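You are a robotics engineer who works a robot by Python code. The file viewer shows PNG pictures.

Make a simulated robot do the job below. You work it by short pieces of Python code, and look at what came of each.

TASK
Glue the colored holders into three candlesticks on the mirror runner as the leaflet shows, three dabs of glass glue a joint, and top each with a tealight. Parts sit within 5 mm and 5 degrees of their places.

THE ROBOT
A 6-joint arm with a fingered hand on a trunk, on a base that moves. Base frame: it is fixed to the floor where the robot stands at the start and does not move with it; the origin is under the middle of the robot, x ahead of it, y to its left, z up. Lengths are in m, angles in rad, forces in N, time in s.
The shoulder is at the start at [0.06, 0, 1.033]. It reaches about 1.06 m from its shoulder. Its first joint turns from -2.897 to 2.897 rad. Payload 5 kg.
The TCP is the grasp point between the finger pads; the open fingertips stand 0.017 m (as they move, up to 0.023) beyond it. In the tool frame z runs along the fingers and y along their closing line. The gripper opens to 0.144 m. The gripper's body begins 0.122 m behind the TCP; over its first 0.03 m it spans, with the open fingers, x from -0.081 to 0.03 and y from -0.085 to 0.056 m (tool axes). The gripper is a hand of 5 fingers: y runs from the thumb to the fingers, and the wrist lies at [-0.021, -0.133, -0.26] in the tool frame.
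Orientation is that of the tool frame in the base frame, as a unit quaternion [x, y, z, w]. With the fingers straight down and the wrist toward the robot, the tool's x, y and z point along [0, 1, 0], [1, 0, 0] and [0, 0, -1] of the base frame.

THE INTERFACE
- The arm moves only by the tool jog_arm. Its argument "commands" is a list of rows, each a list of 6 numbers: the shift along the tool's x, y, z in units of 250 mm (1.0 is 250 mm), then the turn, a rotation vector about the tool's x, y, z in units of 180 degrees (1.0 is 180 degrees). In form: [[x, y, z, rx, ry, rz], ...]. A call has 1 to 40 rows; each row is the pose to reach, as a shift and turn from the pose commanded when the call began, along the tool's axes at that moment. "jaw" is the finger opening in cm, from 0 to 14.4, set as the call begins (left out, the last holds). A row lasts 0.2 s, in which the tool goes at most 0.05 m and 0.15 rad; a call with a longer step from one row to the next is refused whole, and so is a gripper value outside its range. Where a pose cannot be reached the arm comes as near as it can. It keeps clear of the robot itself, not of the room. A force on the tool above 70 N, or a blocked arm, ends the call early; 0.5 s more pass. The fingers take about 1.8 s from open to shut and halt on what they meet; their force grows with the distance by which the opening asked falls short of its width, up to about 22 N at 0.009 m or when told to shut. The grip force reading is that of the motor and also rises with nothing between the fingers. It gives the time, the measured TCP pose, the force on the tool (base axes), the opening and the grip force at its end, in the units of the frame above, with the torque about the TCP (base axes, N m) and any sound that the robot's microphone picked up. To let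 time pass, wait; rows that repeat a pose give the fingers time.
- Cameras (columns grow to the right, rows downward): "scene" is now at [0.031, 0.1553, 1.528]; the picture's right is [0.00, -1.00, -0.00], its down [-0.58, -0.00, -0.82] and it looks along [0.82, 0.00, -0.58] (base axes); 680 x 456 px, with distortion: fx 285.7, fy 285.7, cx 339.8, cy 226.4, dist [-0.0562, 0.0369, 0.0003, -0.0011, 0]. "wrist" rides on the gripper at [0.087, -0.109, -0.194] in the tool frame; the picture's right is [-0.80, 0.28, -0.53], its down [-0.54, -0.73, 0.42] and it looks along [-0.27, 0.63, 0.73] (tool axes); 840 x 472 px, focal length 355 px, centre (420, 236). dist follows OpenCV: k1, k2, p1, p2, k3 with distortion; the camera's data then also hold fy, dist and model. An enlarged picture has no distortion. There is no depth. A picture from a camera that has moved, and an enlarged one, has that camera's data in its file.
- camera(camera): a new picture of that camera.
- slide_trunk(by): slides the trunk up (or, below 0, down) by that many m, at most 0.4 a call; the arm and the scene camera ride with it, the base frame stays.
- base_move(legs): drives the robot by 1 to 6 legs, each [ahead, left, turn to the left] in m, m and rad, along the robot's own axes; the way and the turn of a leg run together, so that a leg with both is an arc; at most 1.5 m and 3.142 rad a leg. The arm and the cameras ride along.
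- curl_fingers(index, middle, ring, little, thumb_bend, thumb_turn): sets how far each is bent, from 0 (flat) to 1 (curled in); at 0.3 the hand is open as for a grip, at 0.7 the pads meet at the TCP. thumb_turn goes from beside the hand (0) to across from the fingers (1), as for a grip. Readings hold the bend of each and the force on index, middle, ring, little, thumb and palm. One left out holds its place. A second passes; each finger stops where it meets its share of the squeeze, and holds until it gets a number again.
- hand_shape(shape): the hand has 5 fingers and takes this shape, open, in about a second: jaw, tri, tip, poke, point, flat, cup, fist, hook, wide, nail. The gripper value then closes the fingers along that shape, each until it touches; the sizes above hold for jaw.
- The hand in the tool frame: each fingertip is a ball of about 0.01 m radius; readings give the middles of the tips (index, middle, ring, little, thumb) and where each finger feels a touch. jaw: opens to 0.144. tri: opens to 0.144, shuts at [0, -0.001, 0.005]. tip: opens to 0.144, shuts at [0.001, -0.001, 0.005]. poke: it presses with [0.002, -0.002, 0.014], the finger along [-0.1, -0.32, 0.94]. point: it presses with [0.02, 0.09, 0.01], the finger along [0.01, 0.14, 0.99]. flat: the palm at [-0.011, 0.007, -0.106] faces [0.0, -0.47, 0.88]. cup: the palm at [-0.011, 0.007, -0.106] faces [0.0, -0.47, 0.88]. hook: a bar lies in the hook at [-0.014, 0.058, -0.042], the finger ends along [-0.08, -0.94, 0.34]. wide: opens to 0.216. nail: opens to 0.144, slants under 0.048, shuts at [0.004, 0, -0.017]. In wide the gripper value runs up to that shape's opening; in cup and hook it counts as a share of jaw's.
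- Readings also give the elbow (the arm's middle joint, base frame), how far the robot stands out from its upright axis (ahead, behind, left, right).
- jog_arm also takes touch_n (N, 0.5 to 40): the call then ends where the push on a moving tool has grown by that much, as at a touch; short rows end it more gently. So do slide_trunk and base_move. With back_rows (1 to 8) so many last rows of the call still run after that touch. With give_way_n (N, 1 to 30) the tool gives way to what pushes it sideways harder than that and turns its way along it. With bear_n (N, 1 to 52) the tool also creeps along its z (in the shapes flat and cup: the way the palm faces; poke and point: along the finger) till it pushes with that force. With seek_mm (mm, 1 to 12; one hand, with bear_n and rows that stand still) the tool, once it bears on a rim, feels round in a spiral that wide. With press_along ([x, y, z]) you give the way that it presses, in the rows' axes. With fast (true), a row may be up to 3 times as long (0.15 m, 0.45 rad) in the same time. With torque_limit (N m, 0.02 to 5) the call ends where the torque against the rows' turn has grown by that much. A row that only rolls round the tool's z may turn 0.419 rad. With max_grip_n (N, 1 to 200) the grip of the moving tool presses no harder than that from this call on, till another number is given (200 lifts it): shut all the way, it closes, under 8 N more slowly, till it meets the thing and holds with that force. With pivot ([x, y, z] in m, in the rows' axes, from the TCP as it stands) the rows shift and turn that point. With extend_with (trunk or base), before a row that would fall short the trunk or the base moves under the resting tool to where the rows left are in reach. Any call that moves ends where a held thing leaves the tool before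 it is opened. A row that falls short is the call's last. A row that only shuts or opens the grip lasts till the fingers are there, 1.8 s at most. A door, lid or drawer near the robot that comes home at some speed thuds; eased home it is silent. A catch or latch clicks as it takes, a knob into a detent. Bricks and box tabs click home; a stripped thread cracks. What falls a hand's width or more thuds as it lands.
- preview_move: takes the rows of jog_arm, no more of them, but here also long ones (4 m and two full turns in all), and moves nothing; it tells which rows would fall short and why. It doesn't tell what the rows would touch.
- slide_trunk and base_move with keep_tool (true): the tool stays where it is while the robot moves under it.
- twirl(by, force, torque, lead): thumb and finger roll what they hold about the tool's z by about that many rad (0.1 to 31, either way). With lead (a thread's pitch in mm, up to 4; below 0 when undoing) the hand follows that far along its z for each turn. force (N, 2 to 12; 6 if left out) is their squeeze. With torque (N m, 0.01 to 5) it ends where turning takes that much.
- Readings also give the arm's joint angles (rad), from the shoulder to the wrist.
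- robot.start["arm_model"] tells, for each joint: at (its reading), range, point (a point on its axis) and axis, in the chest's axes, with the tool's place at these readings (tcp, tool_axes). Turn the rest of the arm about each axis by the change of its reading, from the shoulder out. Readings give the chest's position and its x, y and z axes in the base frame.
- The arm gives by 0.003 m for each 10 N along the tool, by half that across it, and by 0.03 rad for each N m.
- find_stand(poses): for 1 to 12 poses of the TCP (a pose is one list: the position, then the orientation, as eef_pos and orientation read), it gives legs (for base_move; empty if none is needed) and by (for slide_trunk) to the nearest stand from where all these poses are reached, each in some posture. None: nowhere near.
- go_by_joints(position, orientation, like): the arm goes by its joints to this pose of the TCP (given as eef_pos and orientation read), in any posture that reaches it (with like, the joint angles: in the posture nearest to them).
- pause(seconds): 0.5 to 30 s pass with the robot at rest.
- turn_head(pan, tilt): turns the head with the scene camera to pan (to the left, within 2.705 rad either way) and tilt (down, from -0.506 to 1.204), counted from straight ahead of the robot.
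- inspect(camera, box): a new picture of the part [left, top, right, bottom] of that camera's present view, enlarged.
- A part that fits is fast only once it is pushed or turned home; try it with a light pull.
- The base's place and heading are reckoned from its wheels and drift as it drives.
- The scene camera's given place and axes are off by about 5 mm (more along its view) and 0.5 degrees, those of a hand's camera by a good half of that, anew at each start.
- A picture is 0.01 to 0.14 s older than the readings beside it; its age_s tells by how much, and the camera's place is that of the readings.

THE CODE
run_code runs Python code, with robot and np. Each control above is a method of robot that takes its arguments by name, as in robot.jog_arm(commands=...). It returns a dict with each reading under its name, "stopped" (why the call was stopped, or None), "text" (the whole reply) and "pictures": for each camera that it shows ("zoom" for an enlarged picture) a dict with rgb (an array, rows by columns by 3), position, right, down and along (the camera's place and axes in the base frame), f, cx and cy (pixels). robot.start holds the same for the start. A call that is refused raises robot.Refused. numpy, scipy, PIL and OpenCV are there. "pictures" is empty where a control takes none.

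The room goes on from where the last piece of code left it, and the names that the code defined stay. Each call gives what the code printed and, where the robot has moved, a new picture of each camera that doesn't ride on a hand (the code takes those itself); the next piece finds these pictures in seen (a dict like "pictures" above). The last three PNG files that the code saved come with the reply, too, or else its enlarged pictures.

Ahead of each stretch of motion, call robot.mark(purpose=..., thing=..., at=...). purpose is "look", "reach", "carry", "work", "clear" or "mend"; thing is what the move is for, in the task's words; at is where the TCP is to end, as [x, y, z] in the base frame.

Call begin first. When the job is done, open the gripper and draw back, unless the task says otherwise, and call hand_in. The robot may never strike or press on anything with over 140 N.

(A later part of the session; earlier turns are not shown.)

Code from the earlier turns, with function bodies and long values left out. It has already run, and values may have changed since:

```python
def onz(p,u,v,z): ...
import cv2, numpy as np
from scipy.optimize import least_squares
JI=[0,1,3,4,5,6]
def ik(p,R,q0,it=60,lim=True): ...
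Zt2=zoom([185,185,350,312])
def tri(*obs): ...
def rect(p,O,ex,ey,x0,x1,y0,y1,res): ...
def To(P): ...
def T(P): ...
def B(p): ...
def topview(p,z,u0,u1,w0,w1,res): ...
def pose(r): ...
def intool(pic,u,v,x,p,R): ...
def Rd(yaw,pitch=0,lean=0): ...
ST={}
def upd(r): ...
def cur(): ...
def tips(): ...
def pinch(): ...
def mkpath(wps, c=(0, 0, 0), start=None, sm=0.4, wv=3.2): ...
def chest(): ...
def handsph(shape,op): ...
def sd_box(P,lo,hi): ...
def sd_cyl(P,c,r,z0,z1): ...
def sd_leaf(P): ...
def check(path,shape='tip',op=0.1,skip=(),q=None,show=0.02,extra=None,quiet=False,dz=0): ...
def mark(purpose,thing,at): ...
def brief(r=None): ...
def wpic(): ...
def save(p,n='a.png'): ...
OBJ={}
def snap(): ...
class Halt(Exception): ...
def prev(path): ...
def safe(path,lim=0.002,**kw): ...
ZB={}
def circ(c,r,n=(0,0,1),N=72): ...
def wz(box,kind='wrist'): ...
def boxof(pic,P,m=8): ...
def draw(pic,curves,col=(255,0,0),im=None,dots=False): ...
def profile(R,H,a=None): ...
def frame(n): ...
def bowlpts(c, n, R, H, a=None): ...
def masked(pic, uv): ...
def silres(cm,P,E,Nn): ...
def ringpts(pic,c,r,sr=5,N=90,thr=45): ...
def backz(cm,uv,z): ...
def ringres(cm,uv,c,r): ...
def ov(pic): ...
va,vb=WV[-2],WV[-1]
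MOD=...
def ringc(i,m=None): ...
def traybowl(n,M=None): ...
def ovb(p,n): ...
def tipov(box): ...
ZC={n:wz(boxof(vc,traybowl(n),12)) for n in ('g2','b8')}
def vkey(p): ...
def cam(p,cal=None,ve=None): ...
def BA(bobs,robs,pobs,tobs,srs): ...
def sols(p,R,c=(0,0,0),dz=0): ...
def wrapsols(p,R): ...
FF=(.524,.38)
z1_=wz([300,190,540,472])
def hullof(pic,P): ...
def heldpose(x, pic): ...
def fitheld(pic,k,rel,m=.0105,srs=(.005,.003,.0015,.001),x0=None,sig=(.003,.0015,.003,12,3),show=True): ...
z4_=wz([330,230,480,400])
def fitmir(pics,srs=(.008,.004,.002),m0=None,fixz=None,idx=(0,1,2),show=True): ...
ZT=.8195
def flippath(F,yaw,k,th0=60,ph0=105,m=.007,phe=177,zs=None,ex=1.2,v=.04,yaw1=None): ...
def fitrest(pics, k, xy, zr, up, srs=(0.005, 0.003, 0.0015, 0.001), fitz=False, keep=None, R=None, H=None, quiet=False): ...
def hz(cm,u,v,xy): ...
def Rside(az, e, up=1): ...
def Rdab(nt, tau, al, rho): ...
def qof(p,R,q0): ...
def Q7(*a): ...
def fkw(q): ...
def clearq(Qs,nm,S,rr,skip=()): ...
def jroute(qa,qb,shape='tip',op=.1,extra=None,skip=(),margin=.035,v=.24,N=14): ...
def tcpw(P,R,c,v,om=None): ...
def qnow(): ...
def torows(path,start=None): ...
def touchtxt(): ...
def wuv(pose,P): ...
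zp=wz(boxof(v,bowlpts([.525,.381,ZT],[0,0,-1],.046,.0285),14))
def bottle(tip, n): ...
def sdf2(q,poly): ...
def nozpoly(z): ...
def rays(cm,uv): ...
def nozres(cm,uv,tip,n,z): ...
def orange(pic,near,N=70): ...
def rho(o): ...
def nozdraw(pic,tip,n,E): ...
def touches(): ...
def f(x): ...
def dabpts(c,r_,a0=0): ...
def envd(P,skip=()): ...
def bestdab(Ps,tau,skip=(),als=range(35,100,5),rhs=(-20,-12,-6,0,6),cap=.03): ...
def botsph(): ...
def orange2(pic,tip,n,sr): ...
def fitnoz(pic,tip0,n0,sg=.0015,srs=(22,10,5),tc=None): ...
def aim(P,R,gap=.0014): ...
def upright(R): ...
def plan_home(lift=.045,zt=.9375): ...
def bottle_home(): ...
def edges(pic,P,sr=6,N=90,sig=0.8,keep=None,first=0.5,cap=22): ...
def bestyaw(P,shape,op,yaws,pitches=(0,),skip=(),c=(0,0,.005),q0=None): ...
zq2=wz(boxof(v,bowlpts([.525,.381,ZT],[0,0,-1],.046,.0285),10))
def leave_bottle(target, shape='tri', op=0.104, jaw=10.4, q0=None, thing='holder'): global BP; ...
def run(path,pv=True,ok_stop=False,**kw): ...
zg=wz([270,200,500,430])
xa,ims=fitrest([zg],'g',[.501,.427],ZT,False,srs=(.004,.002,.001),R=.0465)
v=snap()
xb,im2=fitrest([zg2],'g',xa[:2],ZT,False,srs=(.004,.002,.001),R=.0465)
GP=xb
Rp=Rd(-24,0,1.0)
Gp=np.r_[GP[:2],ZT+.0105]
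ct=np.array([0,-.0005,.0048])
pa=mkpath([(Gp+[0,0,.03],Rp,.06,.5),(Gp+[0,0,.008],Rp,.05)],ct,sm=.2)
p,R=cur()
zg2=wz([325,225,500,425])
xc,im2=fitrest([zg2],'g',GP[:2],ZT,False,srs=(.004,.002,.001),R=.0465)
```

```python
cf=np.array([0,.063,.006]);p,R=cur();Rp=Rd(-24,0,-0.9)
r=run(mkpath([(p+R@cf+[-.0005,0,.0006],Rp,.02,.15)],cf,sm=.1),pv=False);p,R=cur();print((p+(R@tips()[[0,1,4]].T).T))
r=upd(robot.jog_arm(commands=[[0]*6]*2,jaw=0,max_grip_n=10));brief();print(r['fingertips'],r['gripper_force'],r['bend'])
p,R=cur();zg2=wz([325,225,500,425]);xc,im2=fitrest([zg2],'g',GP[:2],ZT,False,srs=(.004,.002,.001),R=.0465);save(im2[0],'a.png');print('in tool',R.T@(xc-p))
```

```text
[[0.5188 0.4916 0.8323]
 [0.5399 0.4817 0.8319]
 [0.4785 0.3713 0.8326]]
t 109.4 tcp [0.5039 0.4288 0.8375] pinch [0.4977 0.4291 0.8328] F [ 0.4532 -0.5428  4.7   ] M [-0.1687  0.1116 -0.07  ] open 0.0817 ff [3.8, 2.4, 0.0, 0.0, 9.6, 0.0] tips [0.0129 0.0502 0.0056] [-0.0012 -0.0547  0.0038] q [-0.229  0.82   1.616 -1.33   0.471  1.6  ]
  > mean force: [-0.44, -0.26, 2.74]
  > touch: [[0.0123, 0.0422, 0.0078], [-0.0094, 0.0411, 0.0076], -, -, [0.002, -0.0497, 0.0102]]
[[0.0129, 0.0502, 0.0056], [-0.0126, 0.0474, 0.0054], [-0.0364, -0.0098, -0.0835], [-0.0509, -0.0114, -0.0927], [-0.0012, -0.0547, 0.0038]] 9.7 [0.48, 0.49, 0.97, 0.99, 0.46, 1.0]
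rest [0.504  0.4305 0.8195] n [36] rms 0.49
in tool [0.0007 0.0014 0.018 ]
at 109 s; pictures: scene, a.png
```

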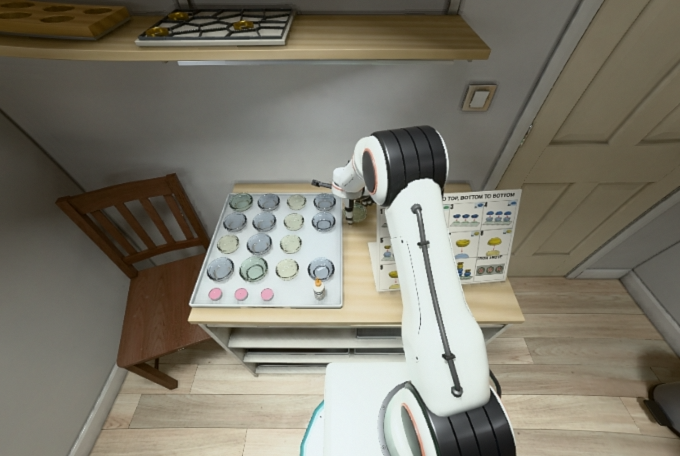

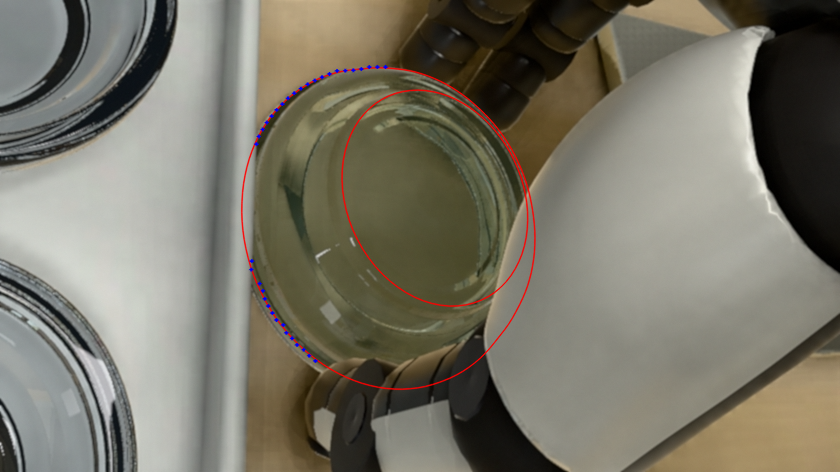

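```python
mark('carry','green holder',ringc(2)+[0,0,.018])
p0,R0=cur();r=run(mkpath([(p0+[0,0,.005],R0,.015),(p0+[0.002,0,.022],R0,.04)],sm=.2),pv=False,ok_stop=True);brief();print(r['fingertips'],r['gripper_force'])
HB=[325,225,500,425];zh=wz(HB);x,im=fitheld(zh,'g',180,m=.013,sig=(.003,.002,.003,3,3),srs=(.004,.002,.001));save(np.vstack([zh['rgb'],im]),'a.png')
```

```text
t 111.0 tcp [0.5053 0.4288 0.8599] pinch [0.4998 0.4294 0.8549] F [-0.4311  0.1191 -1.5   ] M [ 0.0007 -0.0141 -0.03  ] open 0.0796 ff [4.4, 3.7, 0.0, 0.1, 8.1, 0.1] tips [0.0114 0.0496 0.0057] [-0.0008 -0.0531  0.0043] q [-0.229  0.778  1.63  -1.286  0.487  1.541]
  > touch: [[0.0123, 0.0421, 0.0085], [-0.0096, 0.041, 0.0073], -, -, [-0.0005, -0.0458, 0.0072]]
[[0.0114, 0.0496, 0.0057], [-0.0126, 0.0474, 0.0054], [-0.0359, -0.0067, -0.0936], [-0.0517, -0.0078, -0.1001], [-0.0008, -0.0531, 0.0043]] 10.1
held: off pinch mm [-2.1094  0.9169 -2.9421] rel 177.9 side 1.1 rim centre [0.5026 0.4294 0.8448] mouth [ 0.0525  0.0198 -0.9984] n 50 rms 0.56
at 111 s; pictures: scene, a.png
```

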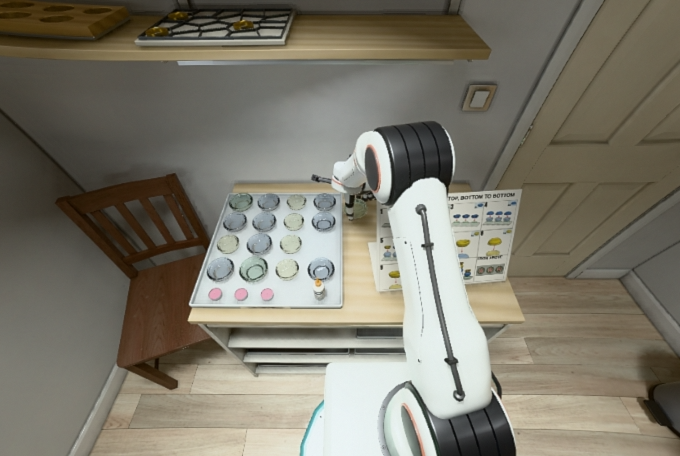

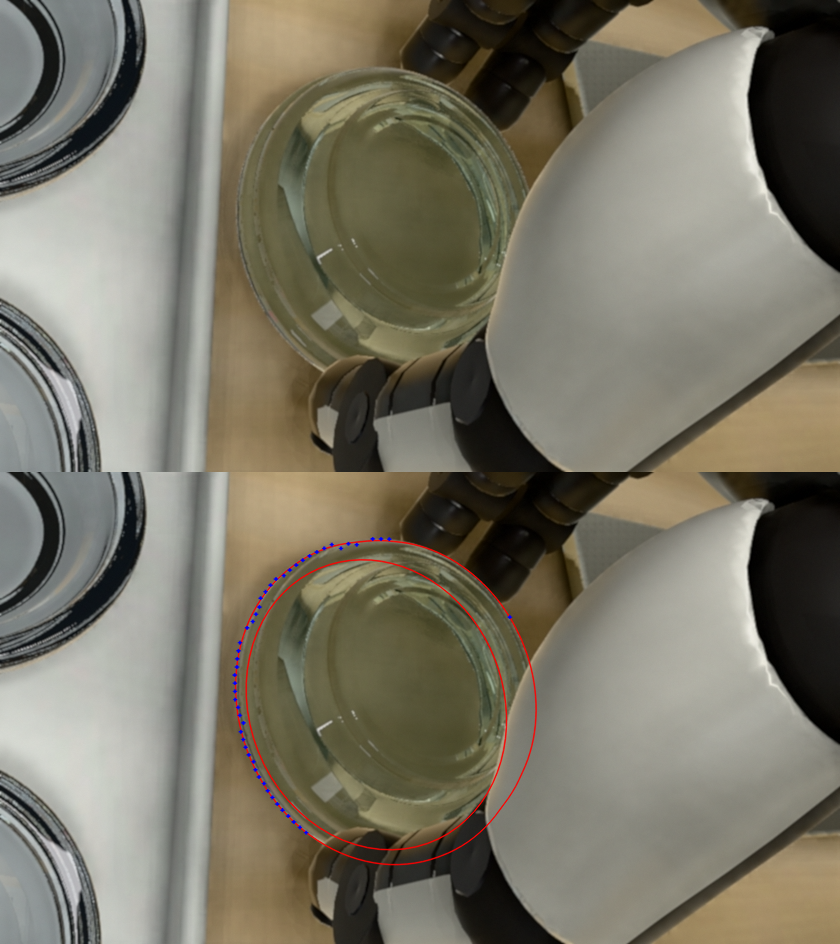

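```python
del OBJ['gp']
cg=np.array([.0018,0,.018]);Rpl=Rd(-66,0,-0.9);p0,R0=cur()
C3=np.array([.8818,.4648,.8335])
pa=mkpath([(p0+R0@cg+[.015,.005,.014],Rd(-30,0,-.9),.08),(np.array([.66,.462,.866]),Rd(-52,0,-.9),.16),(C3+[-.01,0,.03],Rpl,.16),(C3+[0,0,.007],Rpl,.05)],cg,sm=.4)
safe(pa,shape='tri',op=.082,show=.03)
r=run(pa,ok_stop=True);brief();v=snap()
zh=wz([300,205,500,440]);p,R=cur()
m=fitmir([v],idx=(0,1),srs=(.004,.002));print(ringc(2,m))
x,im=fitrest([zh],'g',(p+R@cg)[:2],(p+R@cg)[2],False,srs=(.002,.001),R=.0463)
save(np.vstack([zh['rgb'],draw(zh,[circ(C3,.0489)],col=(0,255,0),im=im[0])]),'a.png');save(v,'b.png')
```

```text
rows 18 ikerr 0.0000 maxdq 0.05 q_end [ 0.25  1.02  1.17 -1.06  0.81  1.3 ] |q6|min 0.50 {'table': (0.0222, 'ttip', 17), 'mirror': (0.0091, 'ttip', 17), 'trayrim': (0.028, 'ttip', 0)}
t 115.2 tcp [0.8848 0.4656 0.8569] pinch [0.8813 0.4705 0.8517] F [ 0.2751  0.156  -1.8   ] M [-0.0186 -0.0505  0.    ] open 0.0786 ff [4.8, 3.5, 0.0, 0.0, 8.1, 0.0] tips [0.0114 0.0496 0.0057] [ 0.0004 -0.0521  0.0047] q [ 0.251  1.026  1.162 -1.056  0.813  1.29 ]
  > touch: [[0.0124, 0.0428, 0.0087], [-0.011, 0.041, 0.0073], -, -, [0.0004, -0.044, 0.0076]]
mirror [0.6578 0.4591 0.017  0.8334 0.1117 0.0489] rms 0.06 26
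[0.8811 0.4629 0.8334]
rest [0.8839 0.4669 0.8389] n [51] rms 0.78
at 115 s; pictures: scene, a.png, b.png
```

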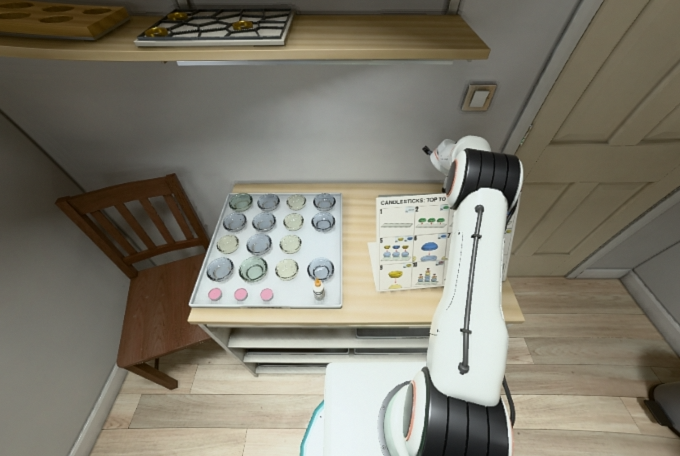

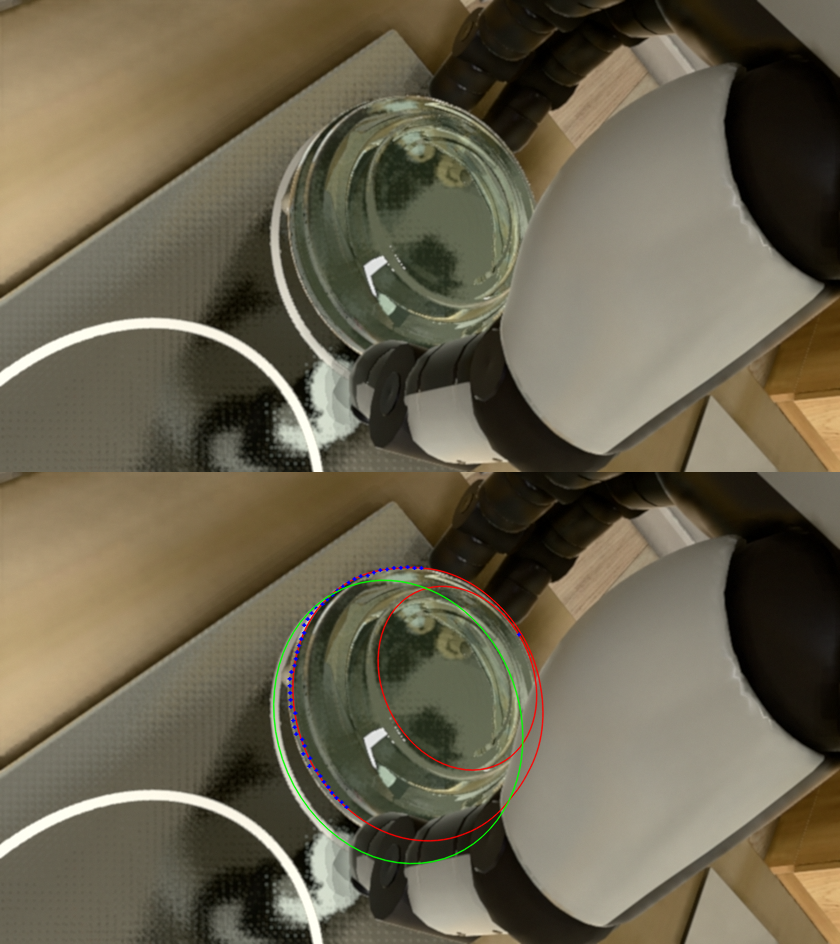

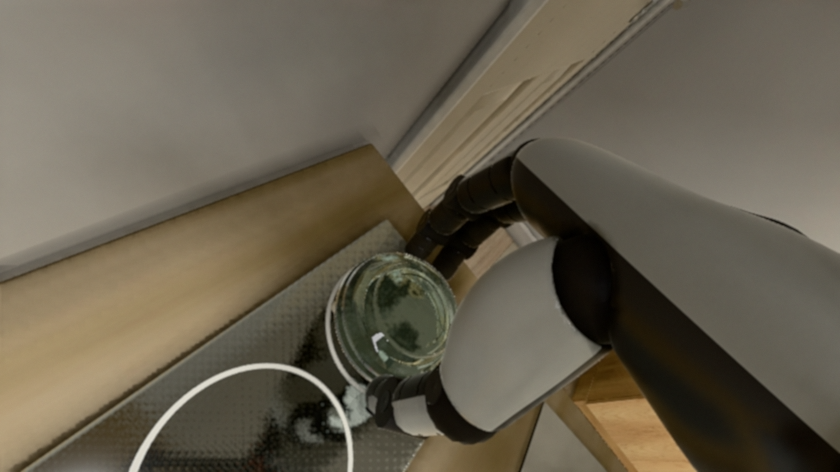

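```python
p,R=cur();dxy=np.array([.8812-.8839,.4648-.4667,0])
r=run(mkpath([(p+dxy+[0,0,-.001],R,.015),(p+dxy+[0,0,-.010],R,.01)],sm=.1),touch_n=4,ok_stop=True,pv=False);brief()
p,R=cur();print(p+R@cg,'since first dab',r['time']-69.3)
zh=wz([300,205,500,440]);x,im=fitrest([zh],'g',(p+R@cg)[:2],.8335,False,srs=(.0015,.001),R=.0463)
save(np.vstack([zh['rgb'],draw(zh,[circ(C3,.0489)],col=(0,255,0),im=im[0])]),'a.png')
```

```text
stop: stopped in row 6: the force on the tool changed by as much a
t 116.9 tcp [0.8813 0.4629 0.8505] pinch [0.8778 0.4678 0.8453] F [-0.2455 -0.7209 -1.1   ] M [ 0.0022 -0.0424 -0.03  ] open 0.0785 ff [4.5, 3.6, 0.1, 0.0, 7.9, 0.1] tips [0.0114 0.0496 0.0057] [ 0.0004 -0.0521  0.0047] q [ 0.248  1.028  1.173 -1.068  0.803  1.311]
  > touch: [[0.0118, 0.0432, 0.008], [-0.01, 0.0407, 0.008], -, -, [0.0005, -0.0435, 0.0068]]
  > stopped in row 6: the force on the tool changed by as much as was asked; the commanded pose now lies on the row's line, as far along as the tool got
[0.8808 0.4646 0.8325] since first dab 47.60000000000001
rest [0.8803 0.4644 0.8335] n [51] rms 0.58
at 117 s; pictures: scene, a.png
```

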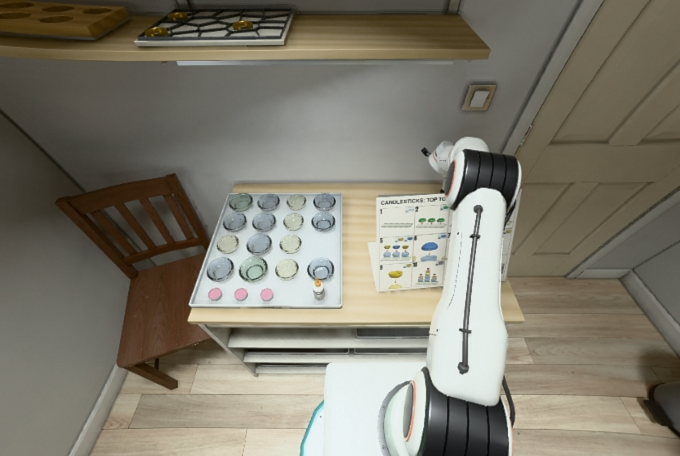

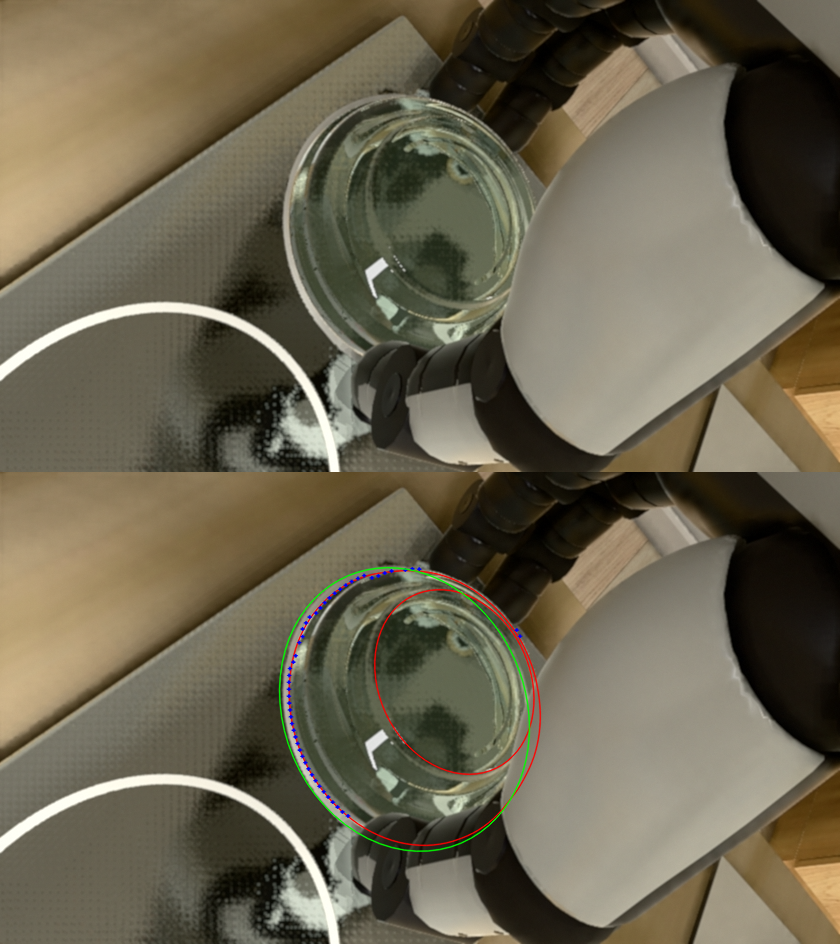

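```python
p0,R0=cur();mark('clear','green holder',p0+[-.1,-.02,.09])
r=upd(robot.jog_arm(commands=[[0]*6]*3,jaw=10.2));brief()
OBJ['s2']=[.881,.4645,.046,.833,.861]
pa=mkpath([(p0+[0,0,.045],R0,.08),(p0+[-.05,-.01,.085],Rd(-66,-8),.15)]);check(pa,'tri',.102)
r=run(pa);brief();v=snap()
zh=wz(boxof(v,circ(C3,.055),8))
save(zh,'a.png');save(v,'b.png')
```

```text
t 119.2 tcp [0.881  0.4617 0.8504] pinch [0.8774 0.4671 0.8455] F [ 0.5054 -0.186   0.6   ] M [ 0.029  -0.0126  0.    ] open 0.1017 ff [0.0, 0.0, 0.0, 0.0, 0.0, 0.0] tips [0.0129 0.0607 0.0057] [-0.0001 -0.063   0.0041] q [ 0.246  1.028  1.176 -1.068  0.803  1.312]
  > mean force: [0.09, 0.01, 0.08]
rows 7 ikerr 0.0000 maxdq 0.11 q_end [ 0.15  0.93  1.11 -1.07  1.13  1.06] |q6|min 0.80 {'table': (0.0186, 'ttip', 0), 'mirror': (0.0055, 'ttip', 0), 's2': (0.0041, 'itip', 0)}
t 121.1 tcp [0.8307 0.453  0.9358] pinch [0.8274 0.4577 0.93  ] F [0.4832 0.2377 0.5   ] M [-0.0082  0.0208  0.01  ] open 0.1017 ff [0.1, 0.1, 0.0, 0.0, 0.0, 0.0] tips [0.0129 0.0607 0.0057] [-0.0001 -0.063   0.0041] q [ 0.148  0.93   1.121 -1.075  1.134  1.063]
at 121 s; pictures: scene, a.png, b.png
```

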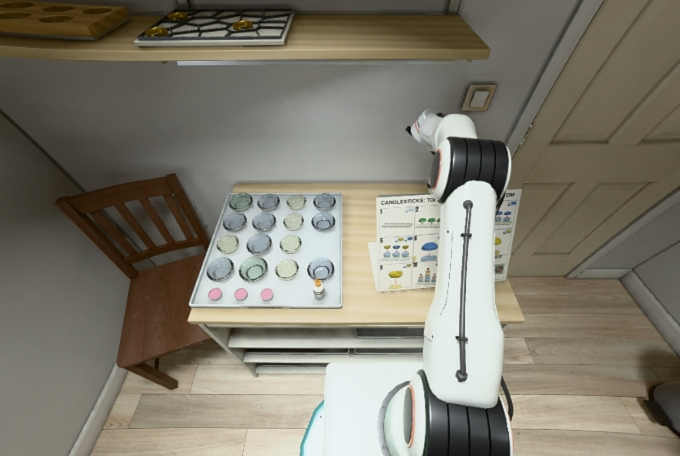

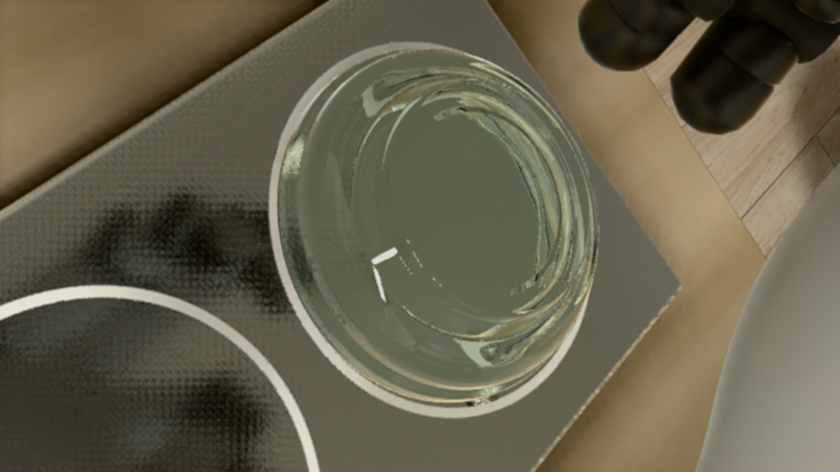

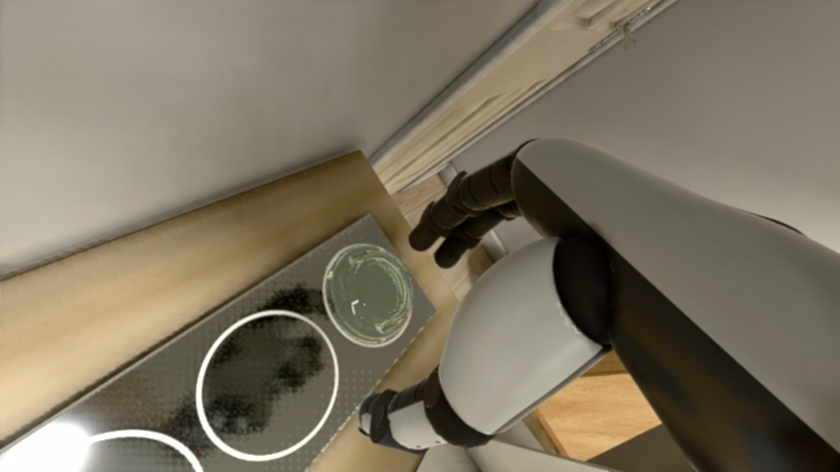

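```python
m=fitmir([v,zh],idx=(0,1),srs=(.003,.002));print(ringc(2,m))
E=ringpts(zh,ringc(2,m),.0489,sr=7,N=120,thr=40);Pw=backz(cam(zh),E,m[3]);s=least_squares(lambda c:np.linalg.norm(Pw[:,:2]-c,axis=1)-.0489,ringc(2,m)[:2],loss='soft_l1',f_scale=.0003);print('ring3',s.x,len(E))
x,im=fitrest([zh],'g',[.881,.4645],m[3],False,srs=(.001,.0007),R=.0461);save(im[0],'a.png')
def pickopts(n,d0=.0065,pits=(-50,-45,-40),op=None):
    k=n[0];G=np.array([*MOD['pos'][n],MOD['zr']+MOD['dz'][k]-d0]);op=op or 2*MOD['R'][k]+.011;out=[];C,Rc=chest();nm,S,rr=handsph('tip',op)
    for yaw in range(-140,141,3):
        for pt in pits:
            R=Rd(yaw,pt);p=G-R@np.array([0,0,.005]);P=S@R.T+p
            if min((d-rr).min() for d in envd(P,(n,)).values())<.002: continue
            q,e=ik(Rc.T@(p-C),Rc.T@R,Q7(-.7,1.1,1.2,-1.5,1.8,.8))
            if e<1e-3 and q[3]>.2 and q[5]>.3: out.append((round(float(clearq([q],nm,S,rr,(n,))[0]),4),yaw,pt,np.round(q[JI],2).tolist()))
    return out
for n in ('g3','g1'):
    print(n);[print(o) for o in pickopts(n)]
```

```text
mirror [0.6613 0.4428 0.1644 0.8348 0.1117 0.0489] rms 0.24 75
[0.8817 0.4794 0.8348]
ring3 [0.8815 0.4796] 10
rest [0.8803 0.4649 0.8349] n [101] rms 0.58
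g3
(0.004, -140, -40, [-0.56, 1.46, 0.47, -0.61, 2.64, 1.68])
(0.0023, 31, -50, [-1.17, 0.94, 1.6, -1.7, 1.24, 0.99])
(0.0024, 31, -45, [-1.14, 0.88, 1.65, -1.66, 1.14, 1.06])
(0.0026, 31, -40, [-1.12, 0.83, 1.7, -1.64, 1.04, 1.13])
(0.0053, 34, -50, [-1.17, 0.91, 1.64, -1.74, 1.2, 1.02])
(0.0054, 34, -45, [-1.14, 0.86, 1.69, -1.71, 1.1, 1.09])
(0.0055, 34, -40, [-1.11, 0.82, 1.74, -1.68, 1.0, 1.16])
(0.0083, 37, -50, [-1.17, 0.89, 1.69, -1.78, 1.16, 1.06])
(0.0084, 37, -45, [-1.14, 0.84, 1.73, -1.75, 1.06, 1.13])
(0.0085, 37, -40, [-1.11, 0.8, 1.78, -1.73, 0.96, 1.2])
(0.0105, 40, -50, [-1.16, 0.87, 1.73, -1.83, 1.12, 1.1])
(0.0115, 40, -45, [-1.13, 0.83, 1.78, -1.81, 1.02, 1.17])
(0.0116, 40, -40, [-1.1, 0.78, 1.81, -1.79, 0.92, 1.23])
(0.0077, 43, -50, [-1.16, 0.85, 1.78, -1.89, 1.09, 1.14])
(0.0095, 43, -45, [-1.13, 0.81, 1.82, -1.86, 0.99, 1.21])
(0.0114, 43, -40, [-1.1, 0.76, 1.85, -1.85, 0.89, 1.27])
(0.005, 46, -50, [-1.15, 0.84, 1.82, -1.95, 1.06, 1.18])
(0.0068, 46, -45, [-1.12, 0.79, 1.85, -1.93, 0.96, 1.25])
(0.0087, 46, -40, [-1.09, 0.75, 1.88, -1.91, 0.85, 1.31])
(0.0025, 49, -50, [-1.15, 0.82, 1.86, -2.01, 1.03, 1.22])
(0.0044, 49, -45, [-1.11, 0.77, 1.89, -1.99, 0.93, 1.29])
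(0.0064, 49, -40, [-1.08, 0.73, 1.92, -1.98, 0.82, 1.35])
(0.0024, 52, -45, [-1.1, 0.76, 1.93, -2.07, 0.9, 1.33])
(0.0043, 52, -40, [-1.07, 0.72, 1.95, -2.06, 0.79, 1.4])
(0.0026, 55, -40, [-1.06, 0.7, 1.98, -2.14, 0.77, 1.44])
g1
at 121 s; pictures: a.png
```

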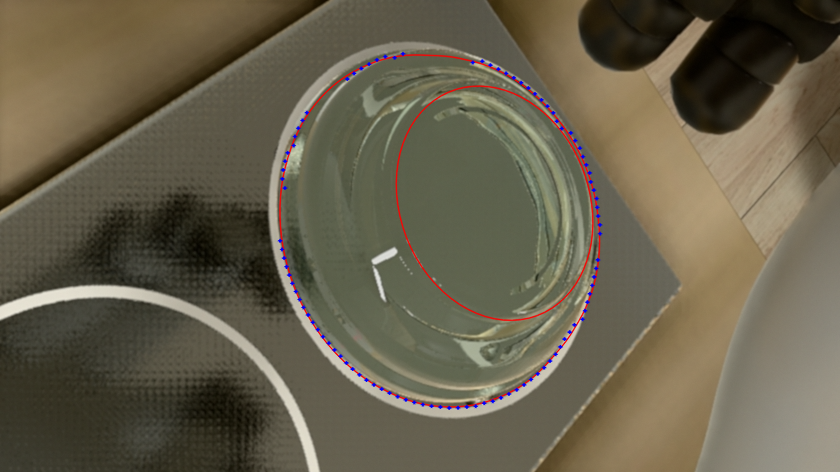

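```python
src=r'''
PRO=dict(a=.004,w=np.array([.958,.95,.925,.87,.78,.66,.64]))
WH=np.array([.30,.42,.56,.70,.83,.92,1.0])
def profile(R,H,a=None):
    a=PRO['a'] if a is None else a
    t=np.linspace(-.3,np.pi,9)
    return np.r_[np.c_[R-a+a*np.sin(t),a-a*np.cos(t)],np.c_[R*PRO['w'],H*WH]]
'''
exec(src);open('/workdir/lib18.py','w').write(src)
x4,_=fitheld(z4_,'g',53,srs=(.002,.001),sig=(.003,.001,.003,5,2));x1,_=fitheld(z1_,'g',46,srs=(.002,.001))
obs=[(ZC['g2'],np.r_[MOD['pos']['g2'],MOD['zr']],[0,0,1.]),(zq2,np.array([.524,.378,ZT]),[0,0,-1.]),(zp,np.array([.525,.379,ZT]),[0,0,-1.]),(z4_,)+heldpose(x4,z4_),(z1_,)+heldpose(x1,z1_),(ZB['g2'],np.r_[MOD['pos']['g2'],MOD['zr']],[0,0,1.])]
X=np.r_[.0285,.004,PRO['w'],np.zeros(5*len(obs))];X0=X.copy()
def P_(X,i):
    PRO['a']=X[1];PRO['w']=X[2:9];p,c_,n=obs[i];y=X[9+5*i:14+5*i];a_,b_,n=frame(n)
    return bowlpts(c_+y[:3],n+a_*y[3]+b_*y[4],.046,X[0])
for sr in (.002,.0015,.001):
    Es=[edges(o[0],P_(X,i),sr=sr*o[0]['f']/np.linalg.norm(cam(o[0])['position']-o[1]),N=120,sig=.8) for i,o in enumerate(obs)]
    def f(X):
        o=np.concatenate([silres(cam(o[0]),P_(X,i),*Es[i])/(o[0]['f']/np.linalg.norm(cam(o[0])['position']-o[1])*.0003) for i,o in enumerate(obs)])
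        sg=np.r_[.002,.0005,[.02]*7,np.ravel([[.002]*3+[.03 if i in(3,4) else .003]*2 for i in range(len(obs))])]
        return np.r_[rho(o),(X-X0)/sg]
    X=least_squares(f,X,x_scale=.002,max_nfev=20).x
print(X[:9],X[9:].reshape(-1,5))
ims=[]
for i in range(4):
    p=obs[i][0];P=P_(X,i);ims.append(draw(p,[Es[i][0]],col=(0,0,255),dots=True,im=draw(p,[hullof(p,P)]))[:,180:680])
save(np.vstack([np.hstack(ims[:2]),np.hstack(ims[2:])]),'a.png')
```

```text
held: off pinch mm [-0.5484  0.5232 -2.4651] rel 51.9 side 0.4 rim centre [0.5309 0.3867 0.8672] mouth [-0.7604 -0.649  -0.0251] n 43 rms 0.45
held: off pinch mm [-1.3343 -0.0617  0.0532] rel 45.5 side 1.0 rim centre [0.3827 0.2653 0.907 ] mouth [0.0146 0.0069 0.9999] n 61 rms 0.35
[0.0298 0.0041 0.958  0.95   0.93   0.8673 0.775  0.66   0.6361] [[ 0.0022 -0.0007 -0.0005 -0.0012 -0.002 ]
 [-0.0002 -0.0014 -0.0007  0.0021 -0.0045]
 [ 0.0001 -0.0001 -0.0009 -0.0004 -0.0005]
 [-0.0007 -0.     -0.0043 -0.0283 -0.0094]
 [ 0.0009  0.0001  0.0006 -0.0366 -0.0102]
 [ 0.0009  0.     -0.0011  0.0005  0.    ]]
at 121 s; pictures: a.png
```

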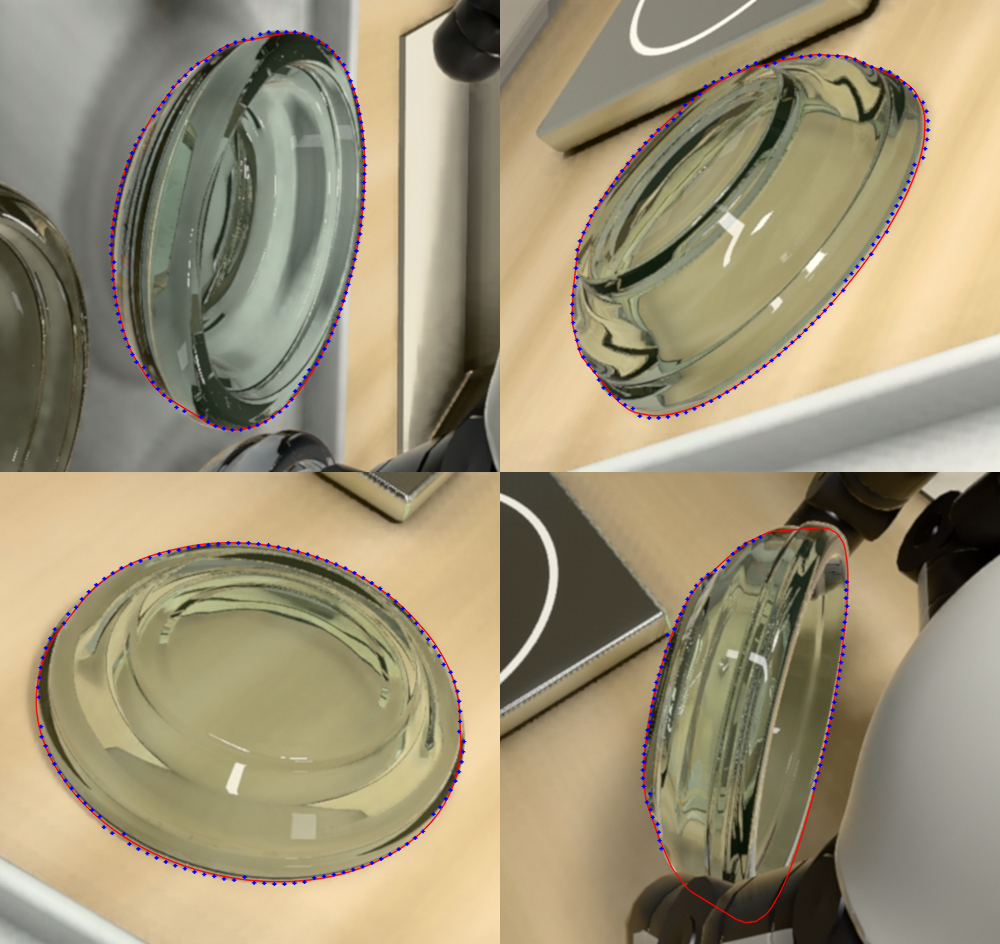

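```python
PRO['a']=.004;PRO['w']=np.array([.958,.95,.93,.868,.775,.66,.636]);MOD['H']=dict(g=.030,b=.0285,y=.027)
src=r'''
def ringlocal(pics,i,zfix=None,others=True,sr=.002):
    # centre of ring i in these views, keeping the mirror's heading; uses every ring that shows
    m=MOD['mir'].copy()
    for s_ in (sr*1.6,sr):
        Es=[(p,j,ringpts(p,ringc(j,m),m[5],sr=max(3,s_*p['f']/np.linalg.norm(cam(p)['position']-ringc(j,m))),N=90,thr=35)) for p in pics for j in (range(3) if others else [i]) if (ringc(j,m)-cam(p)['position'])@cam(p)['along']>.09]
        def f(x):
            mm=MOD['mir'].copy();mm[:4]+=x
            return np.r_[np.concatenate([rho(ringres(cam(p),E,ringc(j,mm),mm[5])/(.3+p['f']/3000)) for p,j,E in Es if len(E)]),x/[.004,.004,.002,.001]]
        s=least_squares(f,m[:4]-MOD['mir'][:4],x_scale=.001);m[:4]=MOD['mir'][:4]+s.x
    print('ring',i,ringc(i,m),'shift mm',((ringc(i,m)-ringc(i))*1000).round(1),'n',[(j,len(E)) for _,j,E in Es])
    return ringc(i,m)
'''
exec(src);open('/workdir/lib19.py','w').write(src)
MOD['mir'][3]=.8333
c3=ringlocal([v,zh],2)
x,im=fitrest([zh],'g',c3[:2],c3[2],False,srs=(.001,.0007));print((x-c3)*1000);save(draw(zh,[circ(c3,.0489)],col=(0,255,0),im=im[0]),'a.png')
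```

```text
ring 2 [0.8831 0.4649 0.8354] shift mm [ 2.  -0.3  2.1] n [(0, 0), (1, 90), (2, 61), (0, 0), (1, 25), (2, 64)]
rest [0.8822 0.465  0.8354] n [71] rms 0.60
[-0.905   0.088   0.0027]
at 121 s; pictures: a.png
```

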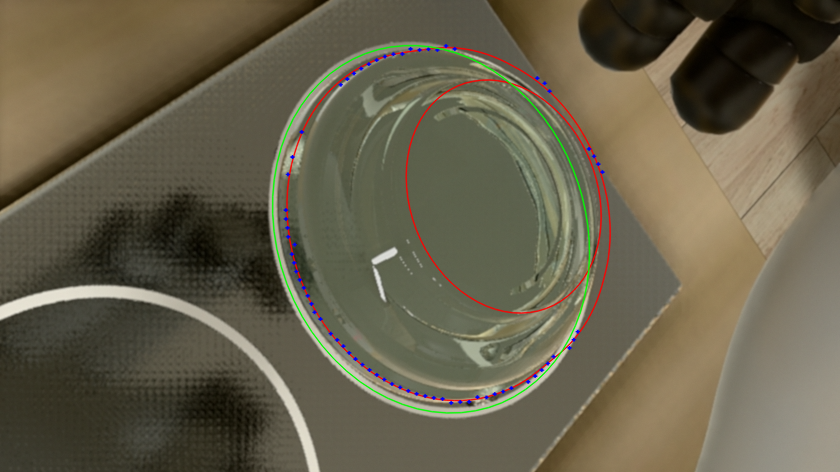

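```python
print('back right',tri((cam(va),267,154),(cam(vb),297,63),(cam(Zt2),606,31)))
for z in (.8425,):
    print([onz(cam(Zt2),u_,v_,z) for u_,v_ in ((203,31),(607,31),(608,433),(60,432))])
    print([onz(cam(Zt2),u_,v_,z) for u_,v_ in ((209,36),(601,36),(601,424),(71,423))])
```

```text
back right (array([0.4493, 0.5211, 0.8389]), [0.0019, 0.0011, 0.0012])
[array([-0.0056,  0.5185,  0.8425]), array([0.4515, 0.5165, 0.8425]), array([0.4503, 0.0403, 0.8425]), array([-0.0064,  0.0419,  0.8425])]
[array([0.0031, 0.5104, 0.8425]), array([0.4447, 0.5085, 0.8425]), array([0.4445, 0.0482, 0.8425]), array([0.0002, 0.0499, 0.8425])]
at 121 s; pictures: none, as the robot has not moved
```

```python
TRAY=[-.007,.451,.043,.522,.840]
G1=np.array([*MOD['pos']['g1'],MOD['zr']-.0065])
for dz in (-.06,-.12):
  for yaw in (44,48,52):
    for pt in (-45,-50):
        R=Rd(yaw,pt);o=check([(G1-R@[0,0,.005],R)],'tip',.103,skip=('g1',),q=Q7(-.8,1.3,.5,-1.7,1.2,1),dz=dz,quiet=True)
        print(dz,yaw,pt,'%.4f'%o['err'],o['q'][JI].round(2),sorted(o['best'].items(),key=lambda kv:kv[1][0])[:2])
src=r'''
def hover_pick(n,yaw,pt,d0,shape,q0,h=.032,pre=(),off=0,margin=.045):
    k=n[0];G=np.array([*MOD['pos'][n],MOD['zr']+MOD['dz'][k]-d0]);R=Rd(yaw,pt);op=2*MOD['R'][k]+.012;c=np.array([0,-.001,.005])
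    G=G+Rd(yaw)[:,0]*off
    h1=tcpw(G+[0,0,h+.045],R,c,.2);h2=tcpw(G+[0,0,h],R,c,.1)
    st=pre[-1][:2] if pre else cur();qa=qof(st[0],st[1],qnow());qb=qof(h1[0],h1[1],q0)
    pa=mkpath(list(pre)+jroute(qa,qb,shape,op,margin=margin)+[h2]);return pa,G,R,c,op
'''
exec(src);open('/workdir/lib20.py','w').write(src)
OBJ['s2']=[.880,.465,.046,.833,.863]
pa,G,Rg,c,op=hover_pick('g3',40,-48,.0065,'tip',Q7(-1.15,.86,1.75,-1.82,1.08,1.12))
o=check(pa,'tip',op,show=.05);print(np.array([p for p,R in pa])[::3])
```

```text
-0.06 44 -45 0.0218 [-0.83  1.34  0.57 -1.25  0.87  0.16] [('trayrim', (-0.0013, 'itip', 0)), ('b3', (0.0036, 'tIP', 0))]
-0.06 44 -50 0.1376 [-0.85  1.76  0.03 -1.2   1.13 -0.25] [('trayrim', (-0.0012, 'itip', 0)), ('b3', (0.0013, 'tIP', 0))]
-0.06 48 -45 0.0000 [-0.82  1.45  0.37 -1.18  0.87  0.02] [('trayrim', (0.0006, 'itip', 0)), ('b3', (0.006, 'tIP', 0))]
-0.06 48 -50 0.0000 [-0.84  1.5   0.32 -1.3   0.92  0.04] [('trayrim', (0.0007, 'itip', 0)), ('b3', (0.0036, 'tIP', 0))]
-0.06 52 -45 0.0000 [-0.81  1.33  0.59 -1.22  0.73  0.12] [('trayrim', (0.0031, 'itip', 0)), ('b3', (0.009, 'tIP', 0))]
-0.06 52 -50 0.0000 [-0.83  1.35  0.59 -1.37  0.77  0.2 ] [('trayrim', (0.0031, 'itip', 0)), ('b3', (0.0067, 'tIP', 0))]
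-0.12 44 -45 0.0074 [-0.83  1.47  0.18 -1.14  1.07 -0.17] [('trayrim', (-0.0013, 'itip', 0)), ('b3', (0.0036, 'tIP', 0))]
-0.12 44 -50 0.0344 [-0.85  1.6   0.03 -1.21  1.14 -0.24] [('trayrim', (-0.0012, 'itip', 0)), ('b3', (0.0013, 'tIP', 0))]
-0.12 48 -45 0.0000 [-0.82  1.34  0.44 -1.15  0.91 -0.05] [('trayrim', (0.0006, 'itip', 0)), ('b3', (0.006, 'tIP', 0))]
-0.12 48 -50 0.0000 [-0.84  1.36  0.43 -1.28  0.93 -0.  ] [('trayrim', (0.0007, 'itip', 0)), ('b3', (0.0036, 'tIP', 0))]
-0.12 52 -45 0.0000 [-0.81  1.24  0.62 -1.16  0.77  0.02] [('trayrim', (0.0031, 'itip', 0)), ('b3', (0.009, 'tIP', 0))]
-0.12 52 -50 0.0000 [-0.83  1.25  0.64 -1.31  0.8   0.1 ] [('trayrim', (0.0031, 'itip', 0)), ('b3', (0.0067, 'tIP', 0))]
rows 20 ikerr 0.0000 maxdq 0.09 q_end [-1.15  0.78  1.77 -1.79  1.09  1.07] |q6|min 1.09 {'trayrim': (0.046, 'itip', 19), 'y2': (0.0499, 'itip', 12), 'b5': (0.0453, 'itip', 10), 'y3': (0.0439, 'itip', 19), 'b6': (0.0234, 'itip', 19), 'b7': (0.0343, 'iDIP', 19), 'g3': (0.019, 'ttip', 19), 'y5': (0.0417, 'ttip', 19), 't2': (0.0447, 'tIP', 19), 't3': (0.0292, 'ttip', 19)}
[[0.8179 0.4519 0.934 ]
 [0.6891 0.4327 0.9187]
 [0.5524 0.3939 0.911 ]
 [0.4209 0.3396 0.9115]
 [0.2968 0.2705 0.9178]
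 [0.1863 0.1861 0.9264]
 [0.1623 0.1641 0.8886]]
at 121 s; pictures: none, as the robot has not moved
```

```python
src=r'''
def refine(n,v=None,show='a.png'):
    k=n[0];v=v or snap();z=wz(boxof(v,traybowl(n),12))
    x,im=fitrest([z],k,MOD['pos'][n],MOD['zr']+MOD['dz'][k],True,srs=(.003,.002,.001),fitz=True);save(im[0],show)
    print('shift mm',((x-np.r_[MOD['pos'][n],MOD['zr']+MOD['dz'][k]])*1000).round(1));return x
'''
exec(src);open('/workdir/lib21.py','w').write(src)
pa,G,Rg,c,op=hover_pick('g3',40,-48,.0065,'tip',Q7(-1.15,.86,1.75,-1.82,1.08,1.12),margin=.065)
safe(pa,shape='tip',op=op);mark('reach','green holder',G)
upd(robot.hand_shape(shape='tip'));r=run(pa,jaw=10.3);brief();x=refine('g3')
```

```text
rows 21 ikerr 0.0000 maxdq 0.09 q_end [-1.15  0.78  1.77 -1.79  1.09  1.07] |q6|min 1.09 {'g3': (0.019, 'ttip', 20)}
  after row 21 of 21 off mm [-3.3  3.7  1.3] rad 0.005 t 127.3
t 127.3 tcp [0.159  0.1677 0.8855] pinch [0.1625 0.1694 0.882 ] F [0.1043 0.7135 0.    ] M [ 0.0156 -0.0275  0.04  ] open 0.1028 ff [0.0, 0.0, 0.0, 0.0, 0.0, 0.0] tips [0.0006 0.0611 0.0062] [-0.0003 -0.063   0.004 ] q [-1.147  0.789  1.759 -1.784  1.089  1.056]
rest [0.1687 0.1666 0.8579] n [116] rms 0.52
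shift mm [2.9 0.9 2.5]
at 127 s; pictures: scene, a.png
```

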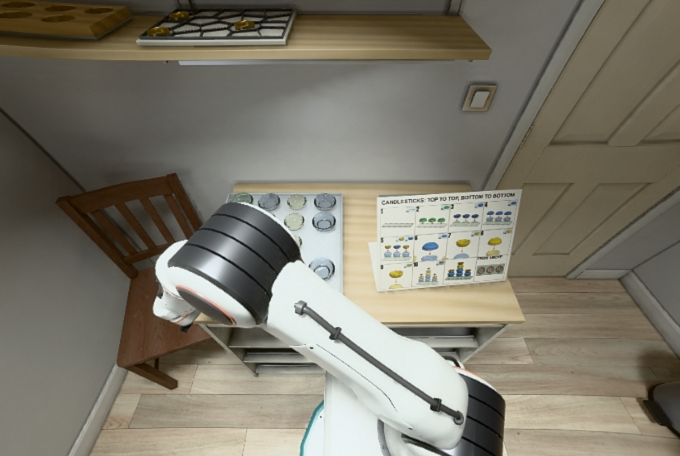

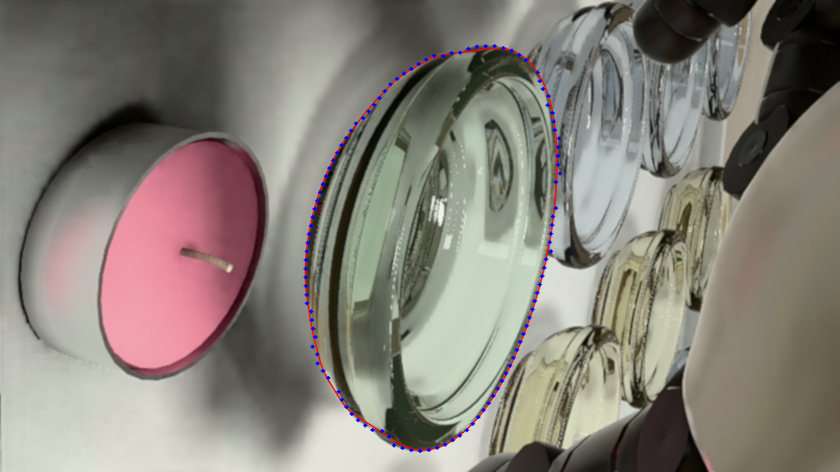

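```python
src=r'''
def pinch_pick(n,x,yaw,R,d0,off,force=10,lift=.05):
    G=np.r_[x[:2],x[2]-d0]+Rd(yaw)[:,0]*off;c=np.array([0,-.001,.005])
    pa=mkpath([(G+[0,0,.012],R,.06),(G,R,.025)],c,sm=.2);check(pa,'tip',2*MOD['R'][n[0]]+.011,skip=(n,),show=.008)
    r=run(pa,ok_stop=True,pv=False)
    r=upd(robot.jog_arm(commands=[[0]*6]*2,jaw=0,max_grip_n=force));brief()
    return G
'''
exec(src);open('/workdir/lib22.py','w').write(src)
G=pinch_pick('g3',x,40,Rg,.006,.003)
mark('carry','green holder',np.r_[FF,ZT+.015]);p0,R0=cur()
r=run(mkpath([(p0+[0,0,.045],R0,.08)],sm=.3),pv=False);brief();del OBJ['g3']
zh=wz([330,230,480,400]);xh,im=fitheld(zh,'g',48,m=.006,sig=(.003,.001,.003,3,2));save(im,'a.png')
```

```text
rows 5 ikerr 0.0000 maxdq 0.03 q_end [-1.15  0.84  1.76 -1.82  1.08  1.12] |q6|min 1.08 {}
t 130.3 tcp [0.1652 0.1635 0.8523] pinch [0.1689 0.1652 0.8489] F [0.0669 0.0743 0.5   ] M [-0.0335 -0.0372  0.    ] open 0.0869 ff [10.0, 0.1, 0.0, 0.0, 10.1, 0.0] tips [-0.0002  0.0532  0.0059] [ 0.0001 -0.0554  0.0045] q [-1.15   0.846  1.761 -1.824  1.086  1.131]
  > mean force: [-0.14, 0.09, -0.08]
  > touch: [[-0.0016, 0.0471, 0.0071], -, -, -, [0.0005, -0.0469, 0.0049]]
t 131.7 tcp [0.1645 0.1636 0.897 ] pinch [0.1687 0.165  0.8937] F [-0.2155  0.0595 -1.8   ] M [-0.0216  0.006   0.02  ] open 0.0866 ff [9.7, 0.0, 0.1, 0.0, 10.1, 0.1] tips [-0.0008  0.0523  0.006 ] [ 0.0001 -0.0554  0.0045] q [-1.148  0.747  1.794 -1.777  1.089  1.049]
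  > touch: [[-0.0011, 0.0442, 0.0068], -, -, -, [0.0003, -0.047, 0.0058]]
held: off pinch mm [-2.3685 -1.0467 -2.3972] rel 45.6 side -3.0 rim centre [0.169  0.1639 0.9031] mouth [ 0.0028 -0.0702  0.9975] n 75 rms 0.64
at 132 s; pictures: scene, a.png
```

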